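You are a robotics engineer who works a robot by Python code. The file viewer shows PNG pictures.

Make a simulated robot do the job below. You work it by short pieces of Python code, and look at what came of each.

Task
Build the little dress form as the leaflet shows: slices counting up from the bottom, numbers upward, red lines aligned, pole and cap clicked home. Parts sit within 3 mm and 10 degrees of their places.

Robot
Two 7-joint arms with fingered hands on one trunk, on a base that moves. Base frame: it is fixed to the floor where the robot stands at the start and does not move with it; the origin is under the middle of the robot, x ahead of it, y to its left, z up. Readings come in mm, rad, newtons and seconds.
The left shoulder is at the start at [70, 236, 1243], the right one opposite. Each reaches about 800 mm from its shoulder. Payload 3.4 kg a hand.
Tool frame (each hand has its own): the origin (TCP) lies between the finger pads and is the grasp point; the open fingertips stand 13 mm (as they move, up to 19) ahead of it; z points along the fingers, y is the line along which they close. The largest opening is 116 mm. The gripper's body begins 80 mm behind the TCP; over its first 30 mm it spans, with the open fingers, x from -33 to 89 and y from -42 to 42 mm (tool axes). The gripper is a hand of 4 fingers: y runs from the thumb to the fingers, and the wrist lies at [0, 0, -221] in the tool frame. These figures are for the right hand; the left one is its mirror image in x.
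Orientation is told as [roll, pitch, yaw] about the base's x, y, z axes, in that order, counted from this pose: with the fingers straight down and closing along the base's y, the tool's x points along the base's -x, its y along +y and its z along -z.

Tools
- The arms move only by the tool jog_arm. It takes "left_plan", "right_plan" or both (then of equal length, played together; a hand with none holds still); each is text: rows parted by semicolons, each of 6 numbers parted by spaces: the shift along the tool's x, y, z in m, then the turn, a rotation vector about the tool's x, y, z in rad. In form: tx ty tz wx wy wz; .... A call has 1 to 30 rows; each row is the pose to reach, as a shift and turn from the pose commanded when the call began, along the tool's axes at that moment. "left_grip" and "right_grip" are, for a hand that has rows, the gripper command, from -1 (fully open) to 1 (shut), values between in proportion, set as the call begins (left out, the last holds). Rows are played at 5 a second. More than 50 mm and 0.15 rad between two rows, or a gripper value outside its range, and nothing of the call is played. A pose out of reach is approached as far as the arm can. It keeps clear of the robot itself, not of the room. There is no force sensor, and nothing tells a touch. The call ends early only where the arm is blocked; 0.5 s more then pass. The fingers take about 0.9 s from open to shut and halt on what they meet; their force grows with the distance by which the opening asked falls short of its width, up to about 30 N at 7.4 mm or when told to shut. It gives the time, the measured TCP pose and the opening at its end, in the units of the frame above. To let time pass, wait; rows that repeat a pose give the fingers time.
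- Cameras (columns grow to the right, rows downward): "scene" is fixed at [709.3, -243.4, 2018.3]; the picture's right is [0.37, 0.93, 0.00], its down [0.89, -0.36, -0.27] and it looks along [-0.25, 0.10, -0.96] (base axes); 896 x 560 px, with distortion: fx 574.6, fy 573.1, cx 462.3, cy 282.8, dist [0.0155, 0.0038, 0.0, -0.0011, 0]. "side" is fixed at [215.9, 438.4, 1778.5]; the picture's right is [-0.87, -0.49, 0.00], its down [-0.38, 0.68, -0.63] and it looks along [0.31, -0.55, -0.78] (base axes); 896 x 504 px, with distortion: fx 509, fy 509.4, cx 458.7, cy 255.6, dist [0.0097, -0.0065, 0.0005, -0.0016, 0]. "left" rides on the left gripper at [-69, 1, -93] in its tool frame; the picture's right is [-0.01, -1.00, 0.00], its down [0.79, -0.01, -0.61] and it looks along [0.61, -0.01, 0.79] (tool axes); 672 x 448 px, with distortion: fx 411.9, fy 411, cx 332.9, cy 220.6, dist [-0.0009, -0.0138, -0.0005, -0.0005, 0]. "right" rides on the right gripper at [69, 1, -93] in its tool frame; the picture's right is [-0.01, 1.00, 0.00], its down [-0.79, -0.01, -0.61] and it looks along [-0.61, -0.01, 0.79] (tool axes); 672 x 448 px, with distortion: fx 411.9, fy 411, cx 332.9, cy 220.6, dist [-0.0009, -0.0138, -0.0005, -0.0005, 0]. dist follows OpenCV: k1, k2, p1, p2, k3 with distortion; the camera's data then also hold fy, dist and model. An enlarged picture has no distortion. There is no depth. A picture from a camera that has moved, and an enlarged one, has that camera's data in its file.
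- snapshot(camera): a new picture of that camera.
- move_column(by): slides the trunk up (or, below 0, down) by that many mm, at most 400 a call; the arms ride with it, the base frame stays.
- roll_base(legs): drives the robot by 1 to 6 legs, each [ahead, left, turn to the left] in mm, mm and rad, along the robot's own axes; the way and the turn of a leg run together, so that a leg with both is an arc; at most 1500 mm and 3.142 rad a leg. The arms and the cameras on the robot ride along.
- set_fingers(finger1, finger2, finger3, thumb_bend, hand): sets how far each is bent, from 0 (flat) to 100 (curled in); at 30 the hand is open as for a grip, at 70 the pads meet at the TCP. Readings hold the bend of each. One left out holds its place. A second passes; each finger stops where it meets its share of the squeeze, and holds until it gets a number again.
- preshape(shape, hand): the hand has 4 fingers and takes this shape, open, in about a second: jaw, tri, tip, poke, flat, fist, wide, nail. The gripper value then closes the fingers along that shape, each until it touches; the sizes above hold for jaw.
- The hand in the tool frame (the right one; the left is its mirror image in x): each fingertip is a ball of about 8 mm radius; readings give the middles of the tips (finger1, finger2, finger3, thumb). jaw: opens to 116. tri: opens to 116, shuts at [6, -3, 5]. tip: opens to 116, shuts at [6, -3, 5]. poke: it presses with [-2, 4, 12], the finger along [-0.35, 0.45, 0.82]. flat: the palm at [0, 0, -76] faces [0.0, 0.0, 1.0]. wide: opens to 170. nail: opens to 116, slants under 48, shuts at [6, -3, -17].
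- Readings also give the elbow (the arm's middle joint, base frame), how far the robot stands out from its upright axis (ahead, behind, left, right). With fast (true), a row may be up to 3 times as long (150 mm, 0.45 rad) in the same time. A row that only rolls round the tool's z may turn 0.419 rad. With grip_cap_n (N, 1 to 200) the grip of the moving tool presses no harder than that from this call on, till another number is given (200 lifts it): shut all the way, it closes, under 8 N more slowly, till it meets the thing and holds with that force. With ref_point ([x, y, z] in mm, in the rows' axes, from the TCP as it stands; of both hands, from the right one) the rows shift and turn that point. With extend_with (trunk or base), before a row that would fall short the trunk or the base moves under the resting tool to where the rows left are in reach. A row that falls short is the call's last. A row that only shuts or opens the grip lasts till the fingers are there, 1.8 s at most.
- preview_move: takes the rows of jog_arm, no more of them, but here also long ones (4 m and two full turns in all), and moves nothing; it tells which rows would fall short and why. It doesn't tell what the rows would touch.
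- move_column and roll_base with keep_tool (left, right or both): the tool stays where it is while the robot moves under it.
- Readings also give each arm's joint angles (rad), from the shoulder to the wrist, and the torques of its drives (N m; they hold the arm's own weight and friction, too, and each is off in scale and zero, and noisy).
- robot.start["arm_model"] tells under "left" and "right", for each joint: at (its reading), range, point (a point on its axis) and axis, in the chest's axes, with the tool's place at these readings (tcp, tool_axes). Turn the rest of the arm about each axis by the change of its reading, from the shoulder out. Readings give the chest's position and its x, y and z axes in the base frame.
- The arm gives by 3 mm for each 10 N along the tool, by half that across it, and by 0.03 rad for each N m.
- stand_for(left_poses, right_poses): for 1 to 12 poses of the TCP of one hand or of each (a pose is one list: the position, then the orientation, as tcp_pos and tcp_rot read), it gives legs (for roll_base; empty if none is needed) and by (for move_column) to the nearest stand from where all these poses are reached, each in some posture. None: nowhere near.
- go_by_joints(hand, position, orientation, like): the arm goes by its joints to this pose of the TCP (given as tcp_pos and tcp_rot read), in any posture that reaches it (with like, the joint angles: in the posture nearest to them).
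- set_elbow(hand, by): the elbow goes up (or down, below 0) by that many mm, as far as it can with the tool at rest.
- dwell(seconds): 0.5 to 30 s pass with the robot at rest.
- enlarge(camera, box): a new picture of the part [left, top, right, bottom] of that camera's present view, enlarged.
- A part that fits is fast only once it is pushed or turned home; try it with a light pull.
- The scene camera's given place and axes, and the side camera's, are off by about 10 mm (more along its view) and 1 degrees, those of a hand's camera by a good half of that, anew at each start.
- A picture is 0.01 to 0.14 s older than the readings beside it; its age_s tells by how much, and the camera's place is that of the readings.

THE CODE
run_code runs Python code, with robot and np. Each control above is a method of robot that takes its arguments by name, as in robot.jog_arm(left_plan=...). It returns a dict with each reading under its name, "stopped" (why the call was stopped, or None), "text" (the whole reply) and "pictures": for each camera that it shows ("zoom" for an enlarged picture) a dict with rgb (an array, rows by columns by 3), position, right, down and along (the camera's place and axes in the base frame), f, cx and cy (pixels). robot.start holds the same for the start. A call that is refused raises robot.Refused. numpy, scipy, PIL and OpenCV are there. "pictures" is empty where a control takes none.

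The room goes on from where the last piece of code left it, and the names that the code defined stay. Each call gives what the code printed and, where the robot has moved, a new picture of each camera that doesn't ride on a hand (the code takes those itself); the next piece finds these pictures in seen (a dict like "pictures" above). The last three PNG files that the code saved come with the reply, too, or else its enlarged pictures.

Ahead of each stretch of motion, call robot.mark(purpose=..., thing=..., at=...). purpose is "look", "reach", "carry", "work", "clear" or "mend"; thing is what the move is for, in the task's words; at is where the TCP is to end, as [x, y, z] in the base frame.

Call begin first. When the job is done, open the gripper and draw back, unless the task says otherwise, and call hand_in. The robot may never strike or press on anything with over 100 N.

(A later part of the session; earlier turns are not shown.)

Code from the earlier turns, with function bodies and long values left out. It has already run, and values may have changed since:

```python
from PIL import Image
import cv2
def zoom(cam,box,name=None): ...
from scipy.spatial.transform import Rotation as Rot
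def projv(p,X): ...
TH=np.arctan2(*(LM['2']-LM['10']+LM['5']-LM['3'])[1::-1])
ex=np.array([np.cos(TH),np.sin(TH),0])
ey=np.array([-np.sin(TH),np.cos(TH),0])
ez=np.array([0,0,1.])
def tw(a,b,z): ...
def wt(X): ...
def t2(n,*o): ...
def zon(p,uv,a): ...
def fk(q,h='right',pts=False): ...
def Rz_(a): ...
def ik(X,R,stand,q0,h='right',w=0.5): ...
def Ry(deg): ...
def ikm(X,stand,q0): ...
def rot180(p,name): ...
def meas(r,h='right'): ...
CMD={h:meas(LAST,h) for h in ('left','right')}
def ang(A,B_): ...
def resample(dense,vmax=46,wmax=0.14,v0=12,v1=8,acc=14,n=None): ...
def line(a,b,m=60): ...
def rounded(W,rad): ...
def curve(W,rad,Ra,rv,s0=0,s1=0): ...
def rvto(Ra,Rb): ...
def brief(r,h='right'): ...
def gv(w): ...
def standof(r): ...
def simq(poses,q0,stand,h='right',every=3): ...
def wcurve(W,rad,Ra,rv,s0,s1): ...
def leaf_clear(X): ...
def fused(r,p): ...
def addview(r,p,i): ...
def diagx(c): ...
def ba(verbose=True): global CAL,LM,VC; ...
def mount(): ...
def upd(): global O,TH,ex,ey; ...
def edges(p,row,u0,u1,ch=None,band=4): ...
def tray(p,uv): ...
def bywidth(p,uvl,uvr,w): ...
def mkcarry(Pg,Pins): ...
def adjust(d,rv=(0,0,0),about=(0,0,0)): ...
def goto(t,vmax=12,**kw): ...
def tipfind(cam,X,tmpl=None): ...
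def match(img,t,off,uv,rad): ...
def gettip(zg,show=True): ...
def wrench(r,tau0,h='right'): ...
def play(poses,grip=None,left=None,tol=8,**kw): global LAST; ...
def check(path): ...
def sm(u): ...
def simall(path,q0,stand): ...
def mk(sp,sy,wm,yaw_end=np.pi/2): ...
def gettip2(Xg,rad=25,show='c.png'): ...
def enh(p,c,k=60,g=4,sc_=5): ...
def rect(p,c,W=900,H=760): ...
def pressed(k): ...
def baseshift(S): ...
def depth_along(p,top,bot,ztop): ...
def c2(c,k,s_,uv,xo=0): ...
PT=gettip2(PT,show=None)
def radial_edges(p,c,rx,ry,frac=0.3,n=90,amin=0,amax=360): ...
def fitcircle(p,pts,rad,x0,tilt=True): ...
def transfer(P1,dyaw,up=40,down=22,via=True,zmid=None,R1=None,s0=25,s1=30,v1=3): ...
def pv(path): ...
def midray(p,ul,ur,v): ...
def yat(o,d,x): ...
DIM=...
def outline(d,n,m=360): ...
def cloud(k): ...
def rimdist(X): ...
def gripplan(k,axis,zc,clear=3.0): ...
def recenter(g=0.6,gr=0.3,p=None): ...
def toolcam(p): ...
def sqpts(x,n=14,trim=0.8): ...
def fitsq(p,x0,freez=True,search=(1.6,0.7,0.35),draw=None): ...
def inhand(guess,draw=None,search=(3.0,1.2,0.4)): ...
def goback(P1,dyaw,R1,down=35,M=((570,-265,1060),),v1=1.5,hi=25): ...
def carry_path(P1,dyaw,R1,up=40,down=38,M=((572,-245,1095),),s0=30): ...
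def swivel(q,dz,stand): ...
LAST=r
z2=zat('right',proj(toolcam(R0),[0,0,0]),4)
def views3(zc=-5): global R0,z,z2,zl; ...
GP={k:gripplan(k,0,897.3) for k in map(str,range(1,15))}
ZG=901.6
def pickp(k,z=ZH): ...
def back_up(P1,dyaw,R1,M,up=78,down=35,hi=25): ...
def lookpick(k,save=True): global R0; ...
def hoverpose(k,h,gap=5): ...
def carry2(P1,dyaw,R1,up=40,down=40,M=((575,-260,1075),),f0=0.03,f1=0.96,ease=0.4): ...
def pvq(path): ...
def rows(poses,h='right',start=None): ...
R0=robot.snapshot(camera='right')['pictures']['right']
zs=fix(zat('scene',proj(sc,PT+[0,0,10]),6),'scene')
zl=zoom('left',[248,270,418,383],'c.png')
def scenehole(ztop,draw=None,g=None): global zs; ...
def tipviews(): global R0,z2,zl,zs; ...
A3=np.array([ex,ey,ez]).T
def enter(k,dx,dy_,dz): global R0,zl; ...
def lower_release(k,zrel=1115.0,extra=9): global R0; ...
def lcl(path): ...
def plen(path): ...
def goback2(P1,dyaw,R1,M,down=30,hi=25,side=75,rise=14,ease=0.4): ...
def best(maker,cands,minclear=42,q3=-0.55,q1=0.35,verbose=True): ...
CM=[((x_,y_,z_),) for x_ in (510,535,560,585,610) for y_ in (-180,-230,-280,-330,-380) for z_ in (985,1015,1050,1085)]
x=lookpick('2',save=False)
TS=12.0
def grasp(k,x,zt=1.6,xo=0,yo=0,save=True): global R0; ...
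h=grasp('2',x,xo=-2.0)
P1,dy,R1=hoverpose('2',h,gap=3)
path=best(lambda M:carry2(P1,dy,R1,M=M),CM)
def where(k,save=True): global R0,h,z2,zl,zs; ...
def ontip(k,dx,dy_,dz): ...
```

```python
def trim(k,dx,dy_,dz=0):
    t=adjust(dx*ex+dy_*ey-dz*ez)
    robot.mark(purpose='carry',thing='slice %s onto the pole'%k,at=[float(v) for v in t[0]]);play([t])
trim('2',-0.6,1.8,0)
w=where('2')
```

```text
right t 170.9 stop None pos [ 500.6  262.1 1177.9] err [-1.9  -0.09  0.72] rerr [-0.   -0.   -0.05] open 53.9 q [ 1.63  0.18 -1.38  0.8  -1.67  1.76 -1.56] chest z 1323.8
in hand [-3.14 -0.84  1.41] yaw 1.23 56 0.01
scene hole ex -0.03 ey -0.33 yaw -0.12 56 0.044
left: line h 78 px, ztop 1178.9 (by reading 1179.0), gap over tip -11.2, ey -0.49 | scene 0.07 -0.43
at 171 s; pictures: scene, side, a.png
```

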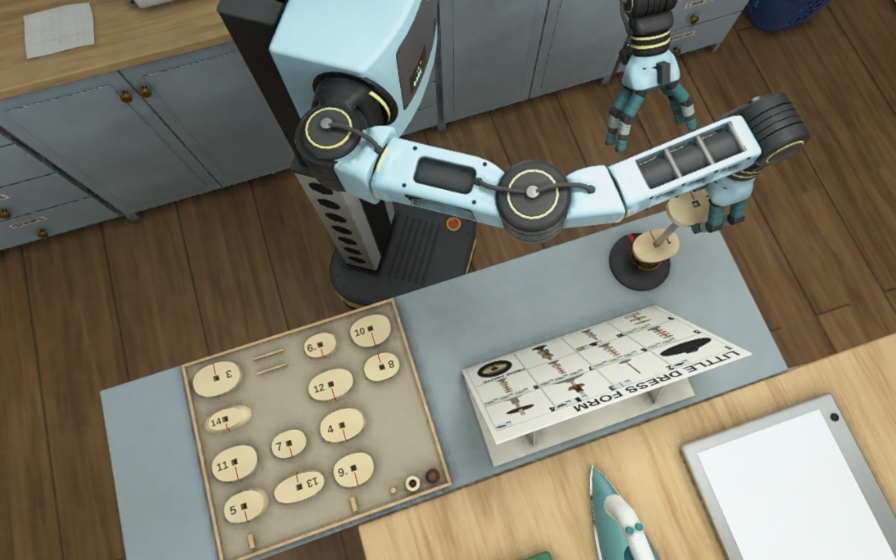

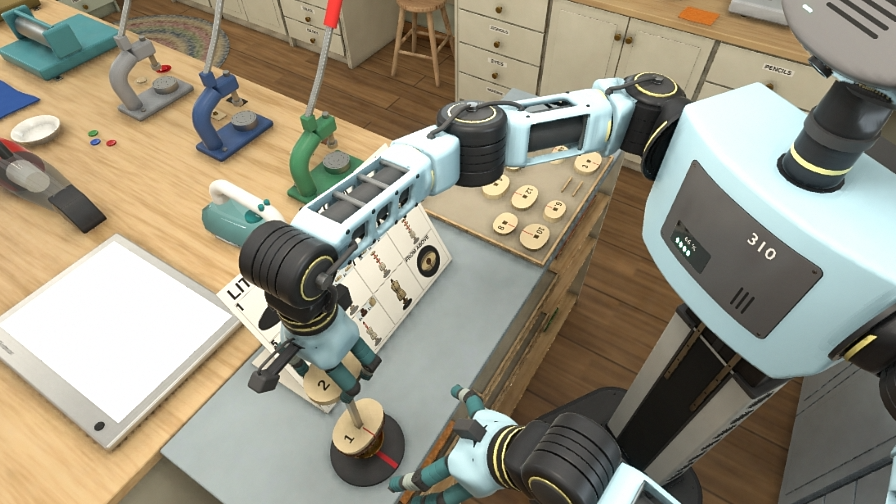

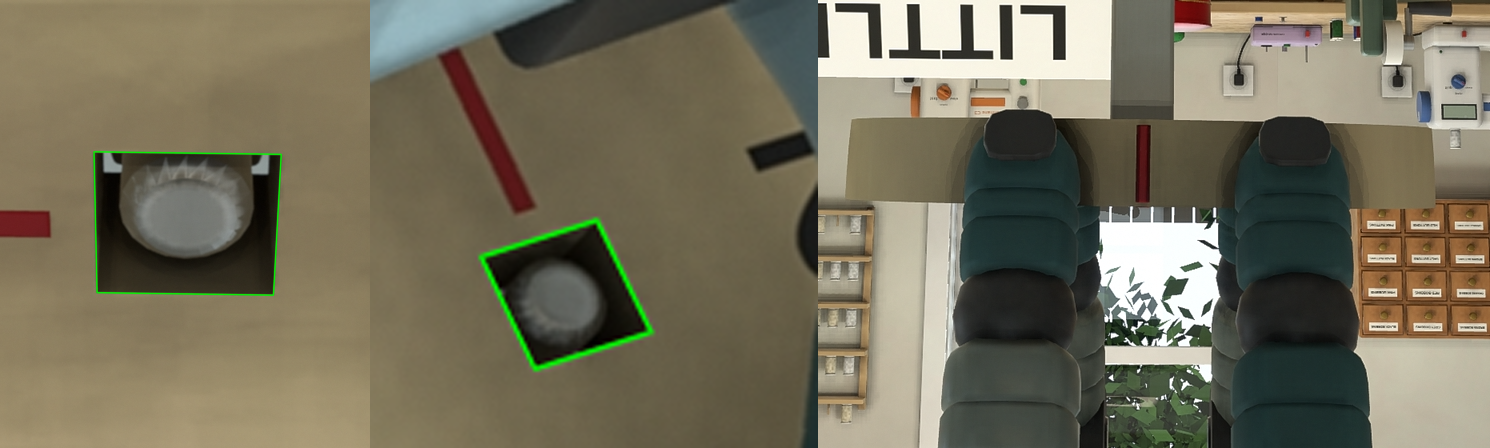

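```python
enter('2',0,0.3,5.5)
h2=inhand(h)
```

```text
right t 172.2 stop None pos [ 499.7  263.3 1173. ] err [-2.82  0.81  1.32] rerr [-0.11  0.   -0.05] open 53.9 q [ 1.62  0.18 -1.38  0.8  -1.67  1.75 -1.56] chest z 1323.8
in hand [-2.85 -0.86  1.03] yaw 1.33 47 0.01
at 172 s; pictures: scene, side, a.png
```

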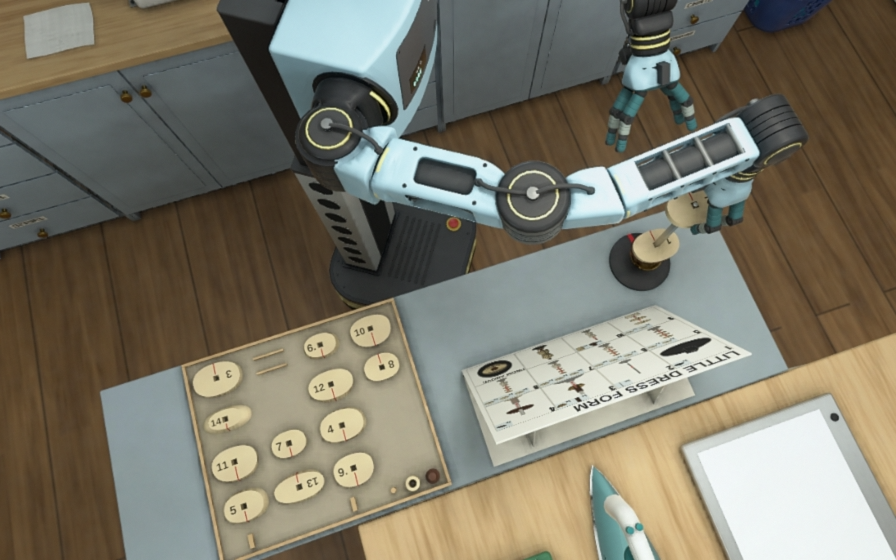

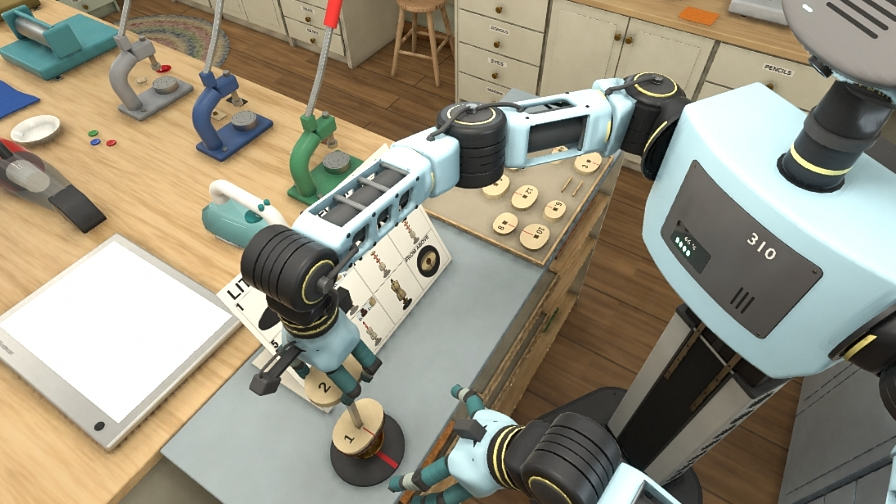

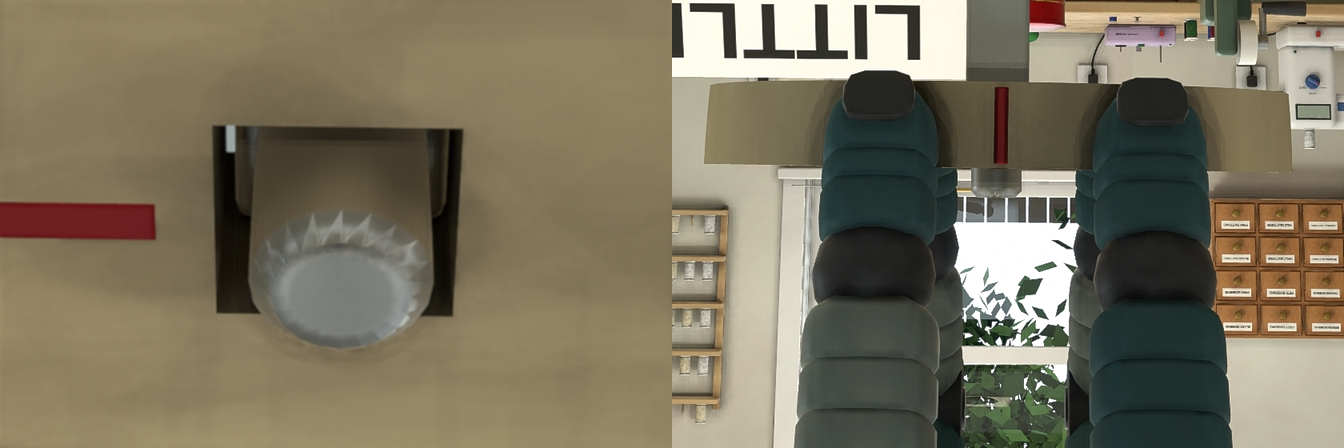

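```python
ALN={}
def aligned(k): 
    p,R=CMD['right'];ALN[k]=((p+R@h[:3]-PT)@A3).round(2);print('aligned (cmd frame)',ALN[k])
aligned('2')
def lower_release(k,zrel=1115.0,extra=9,box=[236,0,430,129]):
    global R0
    p,R=CMD['right'];t=(np.r_[p[:2],zrel],R)
    robot.mark(purpose='carry',thing='slice %s down the pole'%k,at=[float(v) for v in t[0]])
    goto(t,vmax=20)
    robot.mark(purpose='clear',thing='slice '+k,at=[float(v) for v in t[0]])
    r=play([t],grip=gv(GP[k]['width']+extra))
    stackview(k)
def stackview(k):
    zt=975+12*int(k);vc=int(np.interp(zt,[987,1050,1143],[62,140,270]));t_=max(0,vc-85)
    L=robot.snapshot(camera='left')['pictures']['left'];z=zoom('left',[222,t_,447,t_+150])
    Image.fromarray(np.hstack([L['rgb'][::-1,::-1][:,200:480],z['rgb'][::-1,::-1]])).save('a.png')
lower_release('2')
P1=pickp('3')+0.85*ex
CM2=[((x_,y_,z_),(x2,-470,z2)) for x_ in (560,585) for y_ in (-240,-290) for z_ in (990,1020,1050) for x2 in (520,555) for z2 in (962,985)]
st=standof(LAST);res=[]
for M in CM2+[((560,-280,1020),),((600,-380,990),)]:
    pa=goback2(P1,-180,Ry(90),M);Q,E=simall(pa,LAST['right_joint angles'],st)
    res.append((round(plen(pa)),round(lcl(pa)),len(pa),M,Q[-1].round(2),round(E.max(),2)))
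for a in res: print(a)
```

```text
aligned (cmd frame) [ 3.72 -1.4  -7.84]
right t 173.8 stop None pos [ 500.3  263.3 1116.5] err [-2.22  0.81  1.5 ] rerr [-0.   -0.   -0.05] open 53.8 q [ 1.53  0.22 -1.42  0.86 -1.7   1.65 -1.54] chest z 1323.8
right t 174.8 stop None pos [ 500.4  260.8 1116.4] err [-2.12 -1.69  1.4 ] rerr [-0.   -0.   -0.05] open 69.0 q [ 1.53  0.22 -1.42  0.86 -1.7   1.65 -1.54] chest z 1323.8
(978, 53, 29, ((560, -240, 990), (520, -470, 962)), array([ 1.07,  2.47, -2.52,  1.62, -0.67,  0.44, -0.69]), np.float64(0.03))
(977, 54, 29, ((560, -240, 990), (520, -470, 985)), array([ 1.06,  2.47, -2.52,  1.62, -0.66,  0.44, -0.69]), np.float64(0.02))
(991, 49, 29, ((560, -240, 990), (555, -470, 962)), array([ 1.07,  2.47, -2.52,  1.62, -0.67,  0.44, -0.68]), np.float64(0.03))
(991, 50, 29, ((560, -240, 990), (555, -470, 985)), array([ 1.07,  2.47, -2.52,  1.62, -0.67,  0.44, -0.69]), np.float64(0.02))
(975, 64, 29, ((560, -240, 1020), (520, -470, 962)), array([ 1.07,  2.47, -2.52,  1.62, -0.67,  0.44, -0.69]), np.float64(0.03))
(973, 65, 29, ((560, -240, 1020), (520, -470, 985)), array([ 1.06,  2.47, -2.52,  1.62, -0.66,  0.44, -0.69]), np.float64(0.03))
(988, 60, 29, ((560, -240, 1020), (555, -470, 962)), array([ 1.07,  2.47, -2.52,  1.62, -0.67,  0.44, -0.68]), np.float64(0.03))
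(987, 61, 29, ((560, -240, 1020), (555, -470, 985)), array([ 1.07,  2.47, -2.52,  1.62, -0.67,  0.44, -0.69]), np.float64(0.02))
(975, 75, 29, ((560, -240, 1050), (520, -470, 962)), array([ 1.07,  2.47, -2.52,  1.62, -0.67,  0.44, -0.69]), np.float64(0.03))
(973, 76, 29, ((560, -240, 1050), (520, -470, 985)), array([ 1.06,  2.47, -2.52,  1.62, -0.66,  0.44, -0.69]), np.float64(0.03))
(989, 71, 29, ((560, -240, 1050), (555, -470, 962)), array([ 1.07,  2.47, -2.52,  1.62, -0.67,  0.44, -0.68]), np.float64(0.03))
(986, 72, 29, ((560, -240, 1050), (555, -470, 985)), array([ 1.07,  2.47, -2.52,  1.62, -0.67,  0.44, -0.69]), np.float64(0.02))
(978, 59, 29, ((560, -290, 990), (520, -470, 962)), array([ 1.07,  2.47, -2.52,  1.62, -0.67,  0.44, -0.69]), np.float64(0.03))
(977, 60, 29, ((560, -290, 990), (520, -470, 985)), array([ 1.06,  2.47, -2.52,  1.62, -0.66,  0.44, -0.69]), np.float64(0.02))
(991, 57, 29, ((560, -290, 990), (555, -470, 962)), array([ 1.07,  2.47, -2.52,  1.62, -0.67,  0.44, -0.68]), np.float64(0.03))
(990, 57, 29, ((560, -290, 990), (555, -470, 985)), array([ 1.07,  2.47, -2.52,  1.62, -0.67,  0.44, -0.69]), np.float64(0.02))
(976, 70, 29, ((560, -290, 1020), (520, -470, 962)), array([ 1.07,  2.47, -2.52,  1.62, -0.67,  0.44, -0.69]), np.float64(0.03))
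(974, 70, 29, ((560, -290, 1020), (520, -470, 985)), array([ 1.06,  2.47, -2.52,  1.62, -0.66,  0.44, -0.69]), np.float64(0.03))
(989, 68, 29, ((560, -290, 1020), (555, -470, 962)), array([ 1.07,  2.47, -2.52,  1.62, -0.67,  0.44, -0.68]), np.float64(0.03))
(987, 68, 29, ((560, -290, 1020), (555, -470, 985)), array([ 1.07,  2.47, -2.52,  1.62, -0.67,  0.44, -0.69]), np.float64(0.02))
(978, 81, 29, ((560, -290, 1050), (520, -470, 962)), array([ 1.07,  2.47, -2.52,  1.62, -0.67,  0.44, -0.69]), np.float64(0.03))
(975, 81, 29, ((560, -290, 1050), (520, -470, 985)), array([ 1.06,  2.47, -2.52,  1.62, -0.66,  0.44, -0.69]), np.float64(0.04))
(991, 79, 29, ((560, -290, 1050), (555, -470, 962)), array([ 1.07,  2.47, -2.52,  1.62, -0.67,  0.44, -0.68]), np.float64(0.03))
(988, 80, 29, ((560, -290, 1050), (555, -470, 985)), array([ 1.07,  2.47, -2.52,  1.62, -0.67,  0.44, -0.69]), np.float64(0.02))
(986, 36, 29, ((585, -240, 990), (520, -470, 962)), array([ 1.07,  2.47, -2.52,  1.62, -0.67,  0.44, -0.69]), np.float64(0.03))
(985, 36, 29, ((585, -240, 990), (520, -470, 985)), array([ 1.06,  2.47, -2.52,  1.62, -0.66,  0.44, -0.69]), np.float64(0.02))
(998, 32, 29, ((585, -240, 990), (555, -470, 962)), array([ 1.07,  2.47, -2.52,  1.62, -0.67,  0.44, -0.68]), np.float64(0.03))
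(997, 33, 29, ((585, -240, 990), (555, -470, 985)), array([ 1.07,  2.47, -2.52,  1.62, -0.67,  0.44, -0.69]), np.float64(0.02))
(983, 47, 29, ((585, -240, 1020), (520, -470, 962)), array([ 1.07,  2.47, -2.52,  1.62, -0.67,  0.44, -0.69]), np.float64(0.03))
(981, 48, 29, ((585, -240, 1020), (520, -470, 985)), array([ 1.06,  2.47, -2.52,  1.62, -0.66,  0.44, -0.69]), np.float64(0.02))
(995, 43, 29, ((585, -240, 1020), (555, -470, 962)), array([ 1.07,  2.47, -2.52,  1.62, -0.67,  0.44, -0.68]), np.float64(0.03))
(993, 44, 29, ((585, -240, 1020), (555, -470, 985)), array([ 1.07,  2.47, -2.52,  1.62, -0.67,  0.44, -0.69]), np.float64(0.02))
(983, 58, 29, ((585, -240, 1050), (520, -470, 962)), array([ 1.07,  2.47, -2.52,  1.62, -0.67,  0.44, -0.69]), np.float64(0.03))
(981, 59, 29, ((585, -240, 1050), (520, -470, 985)), array([ 1.06,  2.47, -2.52,  1.62, -0.66,  0.44, -0.69]), np.float64(0.03))
(995, 54, 29, ((585, -240, 1050), (555, -470, 962)), array([ 1.07,  2.47, -2.52,  1.62, -0.67,  0.44, -0.68]), np.float64(0.03))
(993, 55, 29, ((585, -240, 1050), (555, -470, 985)), array([ 1.07,  2.47, -2.52,  1.62, -0.67,  0.44, -0.69]), np.float64(0.02))
(986, 42, 29, ((585, -290, 990), (520, -470, 962)), array([ 1.07,  2.47, -2.52,  1.62, -0.67,  0.44, -0.69]), np.float64(0.03))
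(986, 42, 29, ((585, -290, 990), (520, -470, 985)), array([ 1.06,  2.47, -2.52,  1.62, -0.66,  0.44, -0.69]), np.float64(0.02))
(998, 40, 29, ((585, -290, 990), (555, -470, 962)), array([ 1.07,  2.47, -2.52,  1.62, -0.67,  0.44, -0.68]), np.float64(0.03))
(997, 40, 29, ((585, -290, 990), (555, -470, 985)), array([ 1.07,  2.47, -2.52,  1.62, -0.67,  0.44, -0.69]), np.float64(0.02))
(984, 53, 29, ((585, -290, 1020), (520, -470, 962)), array([ 1.07,  2.47, -2.52,  1.62, -0.67,  0.44, -0.69]), np.float64(0.03))
(983, 53, 29, ((585, -290, 1020), (520, -470, 985)), array([ 1.06,  2.47, -2.52,  1.62, -0.66,  0.44, -0.69]), np.float64(0.03))
(996, 51, 29, ((585, -290, 1020), (555, -470, 962)), array([ 1.07,  2.47, -2.52,  1.62, -0.67,  0.44, -0.68]), np.float64(0.03))
(994, 51, 29, ((585, -290, 1020), (555, -470, 985)), array([ 1.07,  2.47, -2.52,  1.62, -0.67,  0.44, -0.69]), np.float64(0.02))
(986, 64, 29, ((585, -290, 1050), (520, -470, 962)), array([ 1.07,  2.47, -2.52,  1.62, -0.67,  0.44, -0.69]), np.float64(0.03))
(983, 64, 29, ((585, -290, 1050), (520, -470, 985)), array([ 1.06,  2.47, -2.52,  1.62, -0.66,  0.44, -0.69]), np.float64(0.03))
(998, 62, 29, ((585, -290, 1050), (555, -470, 962)), array([ 1.07,  2.47, -2.52,  1.62, -0.67,  0.44, -0.68]), np.float64(0.03))
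(995, 63, 29, ((585, -290, 1050), (555, -470, 985)), array([ 1.07,  2.47, -2.52,  1.62, -0.67,  0.44, -0.69]), np.float64(0.02))
(966, 73, 29, ((560, -280, 1020),), array([ 1.06,  2.46, -2.53,  1.62, -0.64,  0.44, -0.7 ]), np.float64(0.05))
(992, 47, 29, ((600, -380, 990),), array([ 1.06,  2.47, -2.52,  1.62, -0.66,  0.44, -0.69]), np.float64(0.02))
at 175 s; pictures: scene, side, a.png
```

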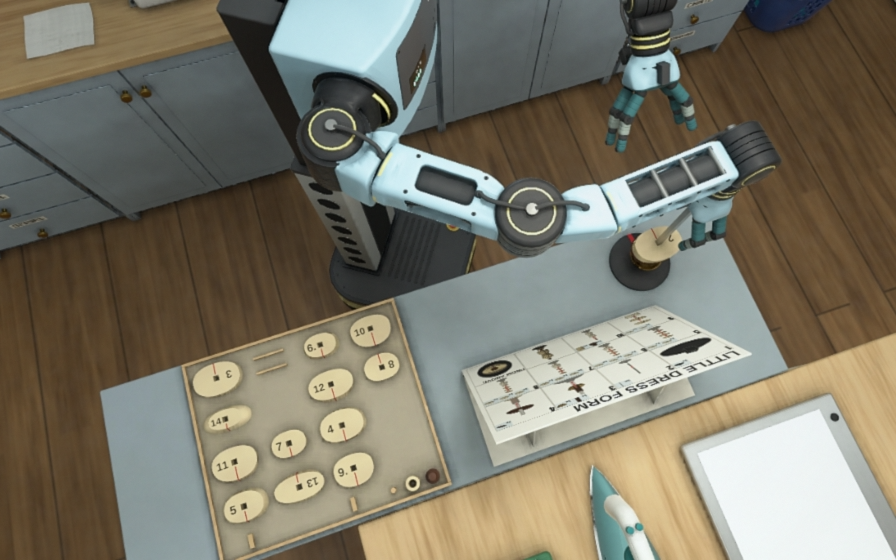

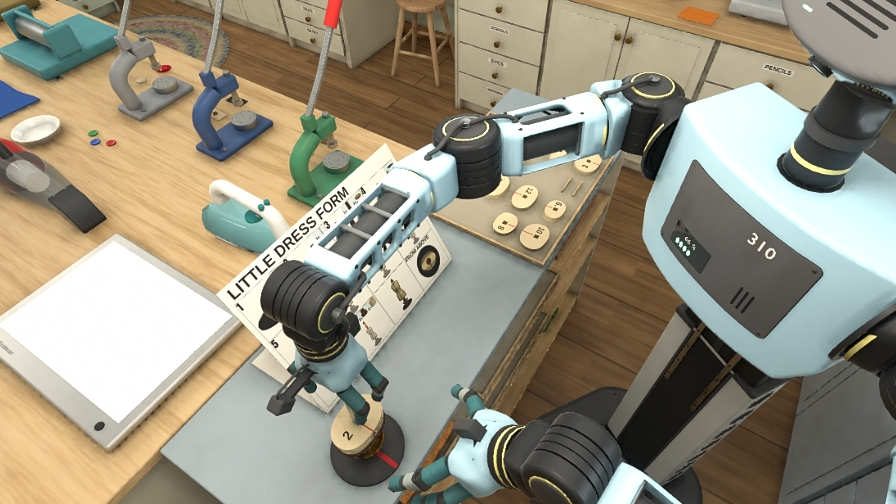

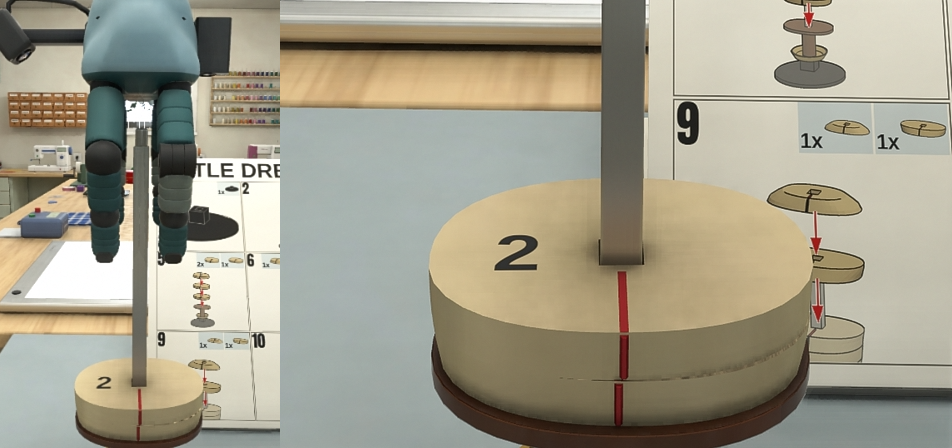

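```python
PC={270:PT+3.4*ex-1.1*ey,90:PT+2.6*ex-1.6*ey}
def sub(pa,n): return [pa[i] for i in np.unique(np.linspace(0,len(pa)-1,n).round().astype(int))]
def combo(k,Mb,Mc,P1=None):
    P1=pickp(k) if P1 is None else P1;save=CMD['right'];yaw0=round((np.degrees(np.arctan2(save[1][1,1],save[1][0,1]))-90-np.degrees(TH))%360/90)*90
    pa=goback2(P1,90-yaw0,Ry(90),Mb);CMD['right']=(P1-15*ez,Ry(90))
    try:
        P2,dy,R2=hoverpose(k,np.array([0,0,1,0.]),3);pb=carry2(P2,dy,R2,M=Mc)
    finally: CMD['right']=save
    Q,E=simall(pa+pb,LAST['right_joint angles'],standof(LAST))
    txt=robot.preview_move(right_plan=rows(sub(pa,15)+sub(pb,15)))['text'].split('\n')[0]
    print(Mb,Mc,len(pa),len(pb),'leaf',round(lcl(pa)),round(lcl(pb)),'q1min %.2f %.2f q3max %.2f E %.1f'%(Q[:len(pa),0].min(),Q[len(pa):,0].min(),Q[:,2].max(),E.max()),txt[:130]);return pa
for Mb in [((560,-280,1020),),((585,-290,1020),(555,-470,962))]:
    for Mc in [((560,-280,1020),),((555,-470,962),(585,-290,1000)),((590,-460,950),(610,-290,975),(540,-60,1060)),((580,-330,970),(530,-40,1050))]:
        combo('3',Mb,Mc)
```

```text
((560, -280, 1020),) ((560, -280, 1020),) 29 26 leaf 73 59 q1min 0.66 -1.14 q3max 1.30 E 75.3 right hand would fall short: row 27, 28, 29, 30 (row 27: joint 1, 2 at its end (1 is at the shoulder); short by 9.0 mm and 0.0 rad
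((560, -280, 1020),) ((555, -470, 962), (585, -290, 1000)) 29 27 leaf 73 32 q1min 0.66 -1.14 q3max 1.30 E 75.3 right hand would fall short: row 28, 29, 30 (row 28: joint 1, 2 at its end (1 is at the shoulder); short by 52.0 mm and 0.0 rad; a
((560, -280, 1020),) ((590, -460, 950), (610, -290, 975), (540, -60, 1060)) 29 27 leaf 73 6 q1min 0.66 -1.14 q3max 1.30 E 75.3 right hand would fall short: row 28, 29, 30 (row 28: joint 1, 2 at its end (1 is at the shoulder); short by 51.0 mm and 0.0 rad; a
((560, -280, 1020),) ((580, -330, 970), (530, -40, 1050)) 29 26 leaf 73 26 q1min 0.66 -1.14 q3max 1.29 E 75.3 right hand would fall short: row 27, 28, 29, 30 (row 27: joint 1, 2 at its end (1 is at the shoulder); short by 13.0 mm and 0.0 ra
((585, -290, 1020), (555, -470, 962)) ((560, -280, 1020),) 29 26 leaf 51 59 q1min 0.88 -1.14 q3max 1.30 E 75.3 right hand would fall short: row 27, 28, 29, 30 (row 27: joint 1, 2 at its end (1 is at the shoulder); short by 9.0 mm and 0.0 rad
((585, -290, 1020), (555, -470, 962)) ((555, -470, 962), (585, -290, 1000)) 29 27 leaf 51 32 q1min 0.88 -1.14 q3max 1.30 E 75.3 right hand would fall short: row 28, 29, 30 (row 28: joint 1, 2 at its end (1 is at the shoulder); short by 52.0 mm and 0.0 rad; a
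((585, -290, 1020), (555, -470, 962)) ((590, -460, 950), (610, -290, 975), (540, -60, 1060)) 29 27 leaf 51 6 q1min 0.88 -1.14 q3max 1.30 E 75.3 right hand would fall short: row 28, 29, 30 (row 28: joint 1, 2 at its end (1 is at the shoulder); short by 51.0 mm and 0.0 rad; a
((585, -290, 1020), (555, -470, 962)) ((580, -330, 970), (530, -40, 1050)) 29 26 leaf 51 26 q1min 0.88 -1.14 q3max 1.29 E 75.3 right hand would fall short: row 27, 28, 29, 30 (row 27: joint 1, 2 at its end (1 is at the shoulder); short by 13.0 mm and 0.0 ra
at 175 s; pictures: scene, side
```

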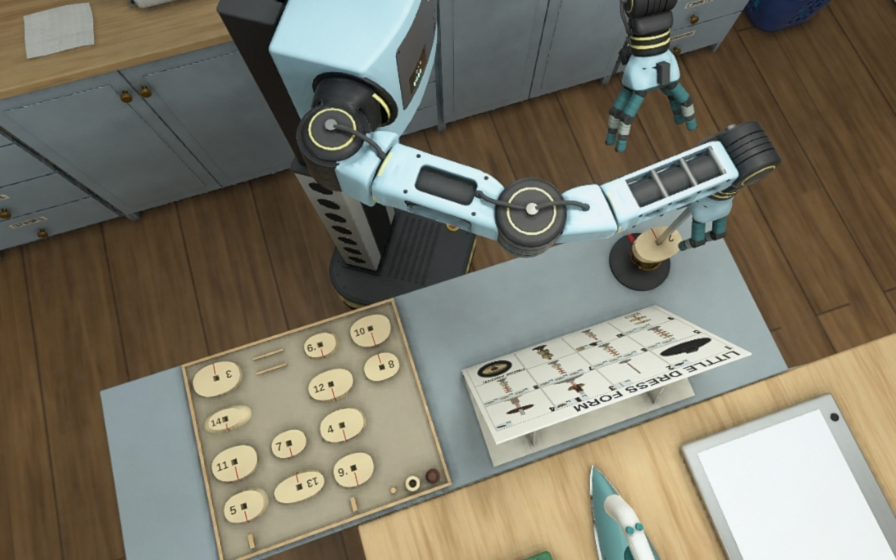

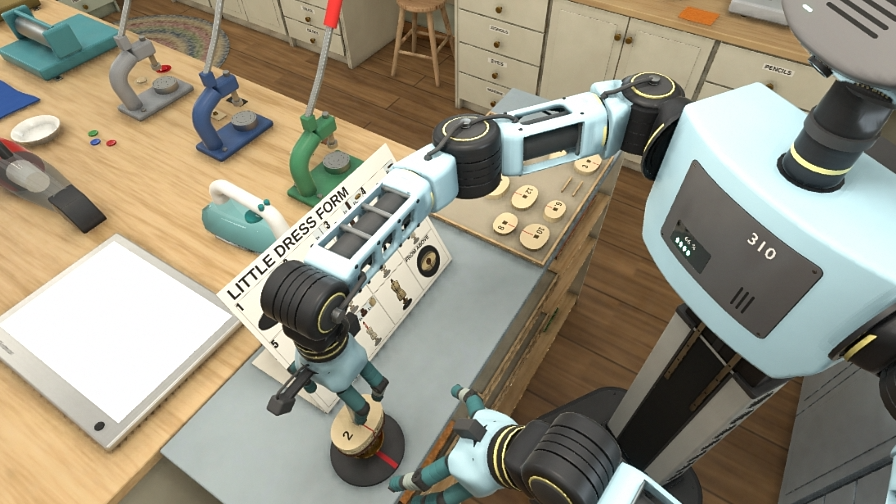

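```python
def carry3(P1,dyaw,R1,up=40,down=40,M=((575,-260,1075),),A=0,pk=0.6,ease=0.4):
    p,R=CMD['right']
    P,s_=rounded([p,p+[0,0,up]]+[np.array(m,float) for m in M]+[P1+[0,0,down],P1],[25]+[160]*len(M)+[25])
    a=28;b=s_[-1]-down;u0=np.clip((s_-a)/(b-a),0,1);e=lambda u:(1-ease)*u+ease*(3*u*u-2*u**3);u=e(u0)
    bump=A*np.where(u0<pk,e(u0/pk),e((1-u0)/(1-pk)))
    rvx=rvto(Rz_(np.radians(dyaw))@R,R1);assert np.linalg.norm(rvx)<0.2
    return resample([(a,Rot.from_rotvec(rvx*k).as_matrix()@Rz_(np.radians(dyaw*k+bb))@R) for a,k,bb in zip(P,u,bump)],vmax=48,wmax=0.145,v0=10,v1=1.5,acc=9)
def combo(k,Mb,Mc,A,pk,P1=None):
    P1=pickp(k) if P1 is None else P1;save=CMD['right'];yaw0=round((np.degrees(np.arctan2(save[1][1,1],save[1][0,1]))-90-np.degrees(TH))%360/90)*90
    pa=goback2(P1,90-yaw0,Ry(90),Mb);CMD['right']=(P1-15*ez,Ry(90))
    try:
        P2,dy,R2=hoverpose(k,np.array([0,0,1,0.]),3);pb=carry3(P2,dy,R2,M=Mc,A=A,pk=pk)
    finally: CMD['right']=save
    Q,E=simall(pa+pb,LAST['right_joint angles'],standof(LAST))
    txt=robot.preview_move(right_plan=rows(sub(pa,15)+sub(pb,15)))['text'].split('\n')[0]
    print(Mc,A,pk,len(pb),'leaf',round(lcl(pb)),'q1min %.2f q3max %.2f E %.1f'%(Q[len(pa):,0].min(),Q[:,2].max(),E.max()),Q[-1].round(2),txt[:60]);return pa
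for Mc in [((560,-280,1020),),((560,-470,962),(580,-270,1005))]:
    for A,pk in [(45,0.5),(60,0.6),(75,0.6),(90,0.6),(75,0.45)]:
        combo('3',((560,-280,1020),),Mc,A,pk)
```

```text
((560, -280, 1020),) 45 0.5 26 leaf 59 q1min -1.14 q3max 1.30 E 75.3 [-1.14  2.56  1.22  1.43 -1.22  1.38  1.76] right hand would fall short: row 27, 28, 29, 30 (row 27: joi
((560, -280, 1020),) 60 0.6 26 leaf 60 q1min -1.14 q3max 1.30 E 75.3 [-1.14  2.56  1.22  1.43 -1.22  1.38  1.76] right hand would fall short: row 27, 28, 29, 30 (row 27: joi
((560, -280, 1020),) 75 0.6 27 leaf 67 q1min -1.14 q3max 1.30 E 75.3 [-1.14  2.56  1.22  1.43 -1.22  1.38  1.76] right hand would fall short: row 28, 29, 30 (row 28: joint 1
((560, -280, 1020),) 90 0.6 29 leaf 69 q1min -1.14 q3max 1.30 E 75.3 [-1.14  2.56  1.22  1.43 -1.22  1.38  1.76] right hand would fall short: row 28, 29, 30 (row 28: joint 1
((560, -280, 1020),) 75 0.45 27 leaf 72 q1min -1.14 q3max 1.30 E 75.3 [-1.14  2.56  1.22  1.43 -1.22  1.38  1.76] right hand would fall short: row 28, 29, 30 (row 28: joint 1
((560, -470, 962), (580, -270, 1005)) 45 0.5 27 leaf 34 q1min -1.14 q3max 1.30 E 75.3 [-1.14  2.56  1.22  1.43 -1.22  1.38  1.76] right hand would fall short: row 28, 29, 30 (row 28: joint 1
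((560, -470, 962), (580, -270, 1005)) 60 0.6 27 leaf 38 q1min -1.14 q3max 1.30 E 75.3 [-1.14  2.56  1.22  1.43 -1.22  1.38  1.76] right hand would fall short: row 28, 29, 30 (row 28: joint 1
((560, -470, 962), (580, -270, 1005)) 75 0.6 28 leaf 38 q1min -1.14 q3max 1.30 E 75.3 [-1.14  2.56  1.22  1.43 -1.22  1.38  1.76] right hand would fall short: row 28, 29, 30 (row 28: joint 1
((560, -470, 962), (580, -270, 1005)) 90 0.6 30 leaf 43 q1min -1.14 q3max 1.30 E 75.3 [-1.14  2.56  1.22  1.43 -1.22  1.38  1.76] right hand would fall short: row 28, 29, 30 (row 28: joint 1
((560, -470, 962), (580, -270, 1005)) 75 0.45 27 leaf 43 q1min -1.14 q3max 1.30 E 75.3 [-1.14  2.56  1.22  1.43 -1.22  1.38  1.76] right hand would fall short: row 28, 29, 30 (row 28: joint 1
at 175 s; pictures: scene, side
```

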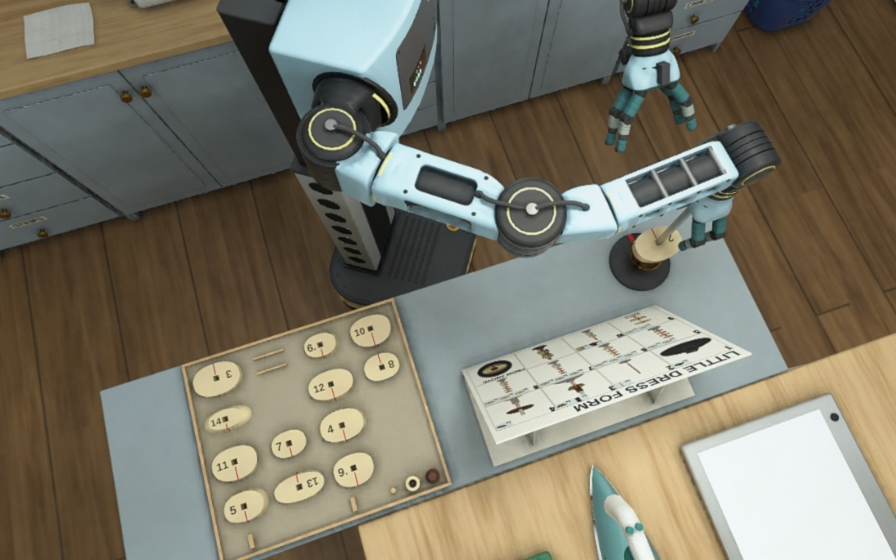

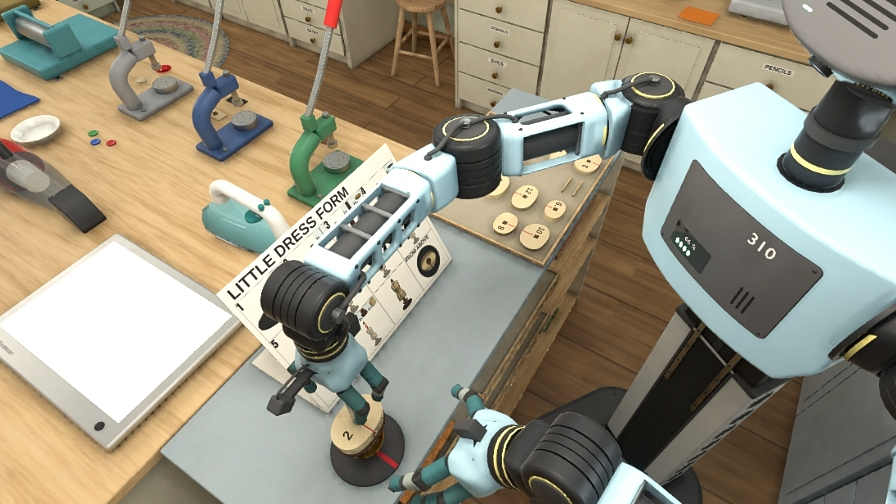

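```python
st=standof(LAST);save=CMD['right'];P1=pickp('3')+0.85*ex
pa=goback2(P1,-180,Ry(90),((560,-280,1020),));Qa,_=simall(pa,LAST['right_joint angles'],st)
CMD['right']=(P1-15*ez+6*ex,Ry(90))
try:
    P2,dy,R2=hoverpose('3',np.array([0,0,1,0.]),3)
    for Mc in [((560,-280,1020),),((560,-470,962),(575,-270,1015))]:
        pb=carry3(P2,dy,R2,M=Mc);Qb,_=simall(pb,Qa[-1],st);print(Mc,lcl(pb));print(Qb[:16:2].round(2))
        for i in (0,2,4,6,8):
            for dz in (-15,-30,-60):
                q,got=swivel(Qb[i],dz,st);Q,E=simall(pb[i:],q,st)
                print(i,pb[i][0].round(),dz,'got %.0f'%got,'dq %.2f'%np.abs(q-Qb[i]).max(),'q1min %.2f q3max %.2f E %.1f'%(Q[:,0].min(),Q[:,2].max(),E.max()),Q[-1].round(2))
finally: CMD['right']=save
```

```text
((560, -280, 1020),) 58.80111925236478
[[ 1.07  2.44 -2.53  1.59 -0.64  0.44 -0.69]
 [ 0.9   2.48 -2.4   1.75 -0.64  0.43 -0.63]
 [ 0.61  2.41 -2.17  2.   -0.62  0.29 -0.43]
 [ 0.24  2.39 -1.78  2.21 -0.57  0.18 -0.18]
 [-0.07  2.48 -1.34  2.33 -0.47  0.16  0.06]
 [-0.1   2.56 -0.99  2.39 -0.85  0.3   0.74]
 [-0.1   2.56 -0.62  2.37 -0.92  0.51  1.1 ]
 [-0.2   2.56 -0.24  2.27 -0.85  0.69  1.31]]
0 [ 430. -620.  912.] -15 got -9 dq 0.26 q1min -1.14 q3max 1.30 E 75.3 [-1.14  2.56  1.22  1.43 -1.22  1.38  1.76]
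0 [ 430. -620.  912.] -30 got -9 dq 0.26 q1min -1.14 q3max 1.30 E 75.3 [-1.14  2.56  1.22  1.43 -1.22  1.38  1.76]
0 [ 430. -620.  912.] -60 got -9 dq 0.26 q1min -1.14 q3max 1.30 E 75.3 [-1.14  2.56  1.22  1.43 -1.22  1.38  1.76]
2 [ 438. -598.  947.] -15 got -6 dq 0.18 q1min -1.14 q3max 1.30 E 75.3 [-1.14  2.56  1.22  1.43 -1.22  1.38  1.76]
2 [ 438. -598.  947.] -30 got -6 dq 0.18 q1min -1.14 q3max 1.30 E 75.3 [-1.14  2.56  1.22  1.43 -1.22  1.38  1.76]
2 [ 438. -598.  947.] -60 got -6 dq 0.18 q1min -1.14 q3max 1.30 E 75.3 [-1.14  2.56  1.22  1.43 -1.22  1.38  1.76]
4 [ 466. -524.  964.] -15 got -15 dq 0.48 q1min -1.14 q3max 1.30 E 75.3 [-1.14  2.56  1.22  1.43 -1.22  1.38  1.76]
4 [ 466. -524.  964.] -30 got -15 dq 0.48 q1min -1.14 q3max 1.30 E 75.3 [-1.14  2.56  1.22  1.43 -1.22  1.38  1.76]
4 [ 466. -524.  964.] -60 got -15 dq 0.48 q1min -1.14 q3max 1.30 E 75.3 [-1.14  2.56  1.22  1.43 -1.22  1.38  1.76]
6 [ 499. -439.  983.] -15 got -15 dq 0.67 q1min -1.14 q3max 1.30 E 75.3 [-1.14  2.56  1.22  1.43 -1.22  1.38  1.76]
6 [ 499. -439.  983.] -30 got -30 dq 0.82 q1min 0.65 q3max -0.75 E 0.0 [ 1.56  0.15 -1.12  0.78 -1.91  1.87  1.57]
6 [ 499. -439.  983.] -60 got -40 dq 0.88 q1min 0.77 q3max -0.89 E 0.0 [ 1.56  0.15 -1.14  0.78 -1.89  1.87  1.57]
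8 [ 528. -352. 1005.] -15 got -15 dq 0.77 q1min -1.14 q3max 1.30 E 75.3 [-1.14  2.56  1.22  1.43 -1.22  1.38  1.76]
8 [ 528. -352. 1005.] -30 got -30 dq 0.92 q1min -1.14 q3max 1.30 E 75.3 [-1.14  2.56  1.22  1.43 -1.22  1.38  1.76]
8 [ 528. -352. 1005.] -60 got -61 dq 1.06 q1min 0.74 q3max -0.86 E 0.0 [ 1.56  0.15 -1.12  0.78 -1.91  1.87  1.57]
((560, -470, 962), (575, -270, 1015)) 40.815568429477075
[[ 1.08  2.44 -2.53  1.59 -0.64  0.44 -0.69]
 [ 0.92  2.46 -2.4   1.71 -0.63  0.45 -0.63]
 [ 0.69  2.34 -2.18  1.85 -0.62  0.37 -0.42]
 [ 0.37  2.28 -1.81  1.97 -0.63  0.32 -0.13]
 [ 0.04  2.33 -1.4   2.13 -0.63  0.27  0.15]
 [-0.19  2.49 -1.04  2.26 -0.57  0.26  0.39]
 [-0.17  2.56 -0.73  2.31 -0.81  0.41  0.9 ]
 [-0.2   2.56 -0.38  2.27 -0.85  0.61  1.2 ]]
0 [ 430. -620.  912.] -15 got -9 dq 0.26 q1min -1.14 q3max 1.30 E 75.3 [-1.14  2.56  1.22  1.43 -1.22  1.38  1.76]
0 [ 430. -620.  912.] -30 got -9 dq 0.26 q1min -1.14 q3max 1.30 E 75.3 [-1.14  2.56  1.22  1.43 -1.22  1.38  1.76]
0 [ 430. -620.  912.] -60 got -9 dq 0.26 q1min -1.14 q3max 1.30 E 75.3 [-1.14  2.56  1.22  1.43 -1.22  1.38  1.76]
2 [ 445. -602.  944.] -15 got -8 dq 0.22 q1min -1.14 q3max 1.30 E 75.3 [-1.14  2.56  1.22  1.43 -1.22  1.38  1.76]
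2 [ 445. -602.  944.] -30 got -8 dq 0.22 q1min -1.14 q3max 1.30 E 75.3 [-1.14  2.56  1.22  1.43 -1.22  1.38  1.76]
2 [ 445. -602.  944.] -60 got -8 dq 0.22 q1min -1.14 q3max 1.30 E 75.3 [-1.14  2.56  1.22  1.43 -1.22  1.38  1.76]
4 [ 496. -544.  952.] -15 got -15 dq 0.41 q1min -1.14 q3max 1.30 E 75.3 [-1.14  2.56  1.22  1.43 -1.22  1.38  1.76]
4 [ 496. -544.  952.] -30 got -31 dq 0.59 q1min 0.77 q3max -0.92 E 0.0 [ 1.57  0.15 -1.15  0.78 -1.88  1.87  1.57]
4 [ 496. -544.  952.] -60 got -32 dq 0.61 q1min 0.80 q3max -0.95 E 0.0 [ 1.57  0.16 -1.16  0.78 -1.87  1.86  1.58]
6 [ 544. -466.  966.] -15 got -15 dq 0.44 q1min -1.14 q3max 1.30 E 75.3 [-1.14  2.56  1.22  1.43 -1.22  1.38  1.76]
6 [ 544. -466.  966.] -30 got -31 dq 0.62 q1min 0.69 q3max -0.83 E 0.0 [ 1.55  0.15 -1.11  0.78 -1.92  1.88  1.57]
6 [ 544. -466.  966.] -60 got -61 dq 0.81 q1min 1.02 q3max -1.18 E 0.0 [ 1.63  0.18 -1.29  0.78 -1.74  1.81  1.59]
8 [ 567. -379.  986.] -15 got -15 dq 0.48 q1min -1.14 q3max 1.30 E 75.3 [-1.14  2.56  1.22  1.43 -1.22  1.38  1.76]
8 [ 567. -379.  986.] -30 got -30 dq 0.65 q1min 0.38 q3max -0.51 E 0.0 [ 1.55  0.15 -1.11  0.78 -1.92  1.88  1.57]
8 [ 567. -379.  986.] -60 got -60 dq 0.82 q1min 0.82 q3max -0.98 E 0.0 [ 1.58  0.16 -1.17  0.78 -1.85  1.85  1.58]
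at 175 s; pictures: none, as the robot has not moved
```

```python
P1=pickp('3')+0.85*ex
path=goback2(P1,-180,Ry(90),((560,-290,1015),));ok,lc,txt=pvq(path);print(ok,lc);assert ok and lc>40
robot.mark(purpose='reach',thing='slice 3',at=[float(v) for v in pickp('3',ZG)])
r=play(path,grip=gv(63.5))
x=lookpick('3',save=False);Image.fromarray(R0['rgb']).save('a.png');print(GP['3'],r['right_fingertips'])
X=gettip2(PT,show=None)
```

```text
True 71
right t 181.9 stop None pos [ 424.2 -617.6  917.8] err [0.54 2.27 1.2 ] rerr [0.01 0.11 0.27] open 63.0 q [ 0.99  2.41 -2.54  1.64 -0.46  0.39 -0.82] chest z 1323.5
in hand [ 0.45  2.09 17.24] yaw 0.24 56 0.004
expected [ 2.1   2.8  17.68]
{'off': np.float64(1.4), 'width': np.float64(58.4), 'open': np.float64(64.6), 'nb': (np.float64(12.2), '14'), 'rim': np.float64(-4.1)} [[19.3, 38.8, 4.4], [-19.1, 39.9, 5.1], [-19.5, -39.8, 4.5], [18.4, -39.8, 4.1]]
tip -0.6 -0.46 1178.1 gap 0.06
at 182 s; pictures: scene, side, a.png
```

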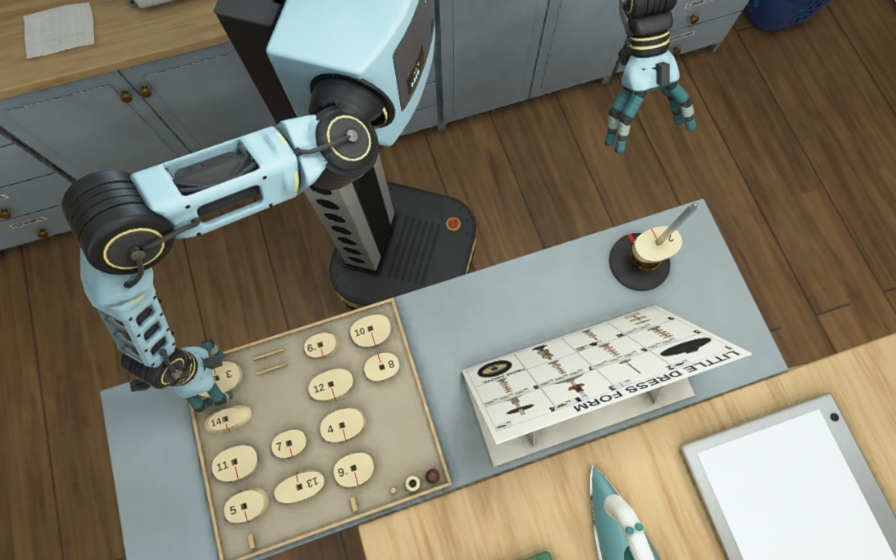

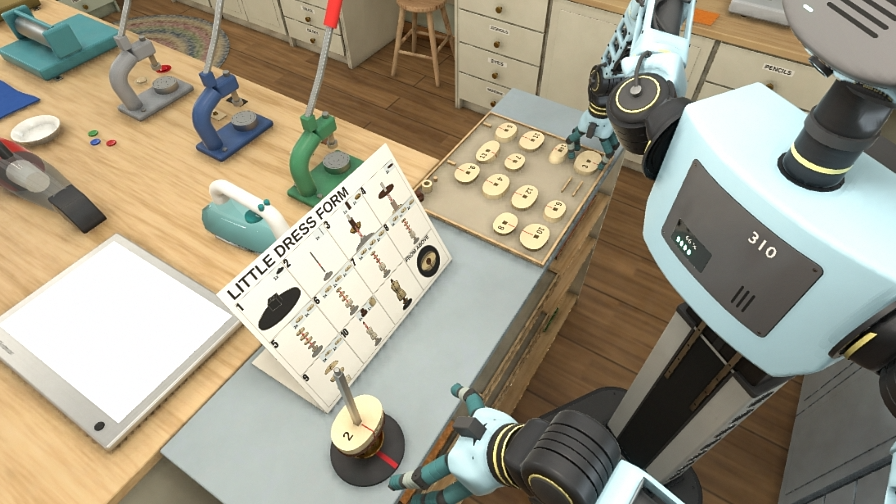

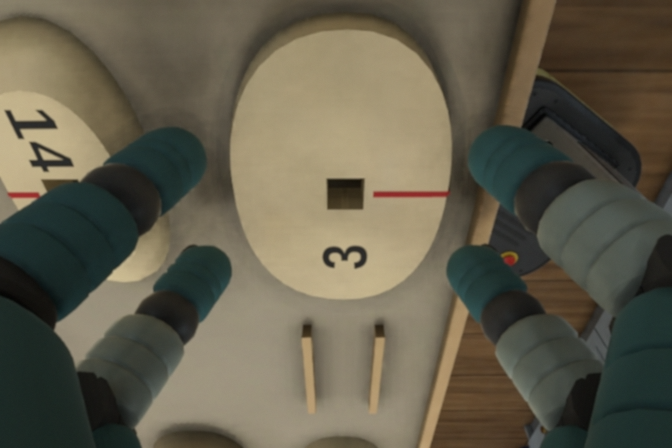

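```python
def grasp_nudge(k,x,y0,push,zt=1.6,z1=7.0):
    global R0
    p,R=CMD['right'];Rn=R@Rz_(x[3]*0.7)
    a=p+R@(x[:3]-np.array([0,y0,z1]));b=a+push*ex-(z1-zt)*ez
    robot.mark(purpose='reach',thing='slice '+k,at=[float(v) for v in b])
    play([(a+5*ez,Rn),(a+0.3*ez,Rn),(a+(b-a)*0.33,Rn),(a+(b-a)*0.7,Rn),(b,Rn)])
    R0=robot.snapshot(camera='right')['pictures']['right'];x2=inhand(np.r_[0,y0+1.5,zt,0],search=(4.0,1.2,0.4));print(LAST['right_fingertips'])
    Image.fromarray(R0['rgb']).save('a.png');return x2
x2=grasp_nudge('3',x,2.2,6.3)
```

```text
right t 183.2 stop None pos [ 428.5 -618.9  900.9] err [-1.54  1.71 -0.06] rerr [ 0.06  0.11 -0.02] open 62.7 q [ 1.1   2.42 -2.56  1.59 -0.63  0.42 -0.69] chest z 1323.6
in hand [-0.33  3.71  1.55] yaw -0.4 56 0.003
[[19.3, 38.8, 4.4], [-19.1, 39.9, 5.1], [-18.6, -39.2, 5.0], [18.4, -39.8, 4.1]]
at 183 s; pictures: scene, side, a.png
```

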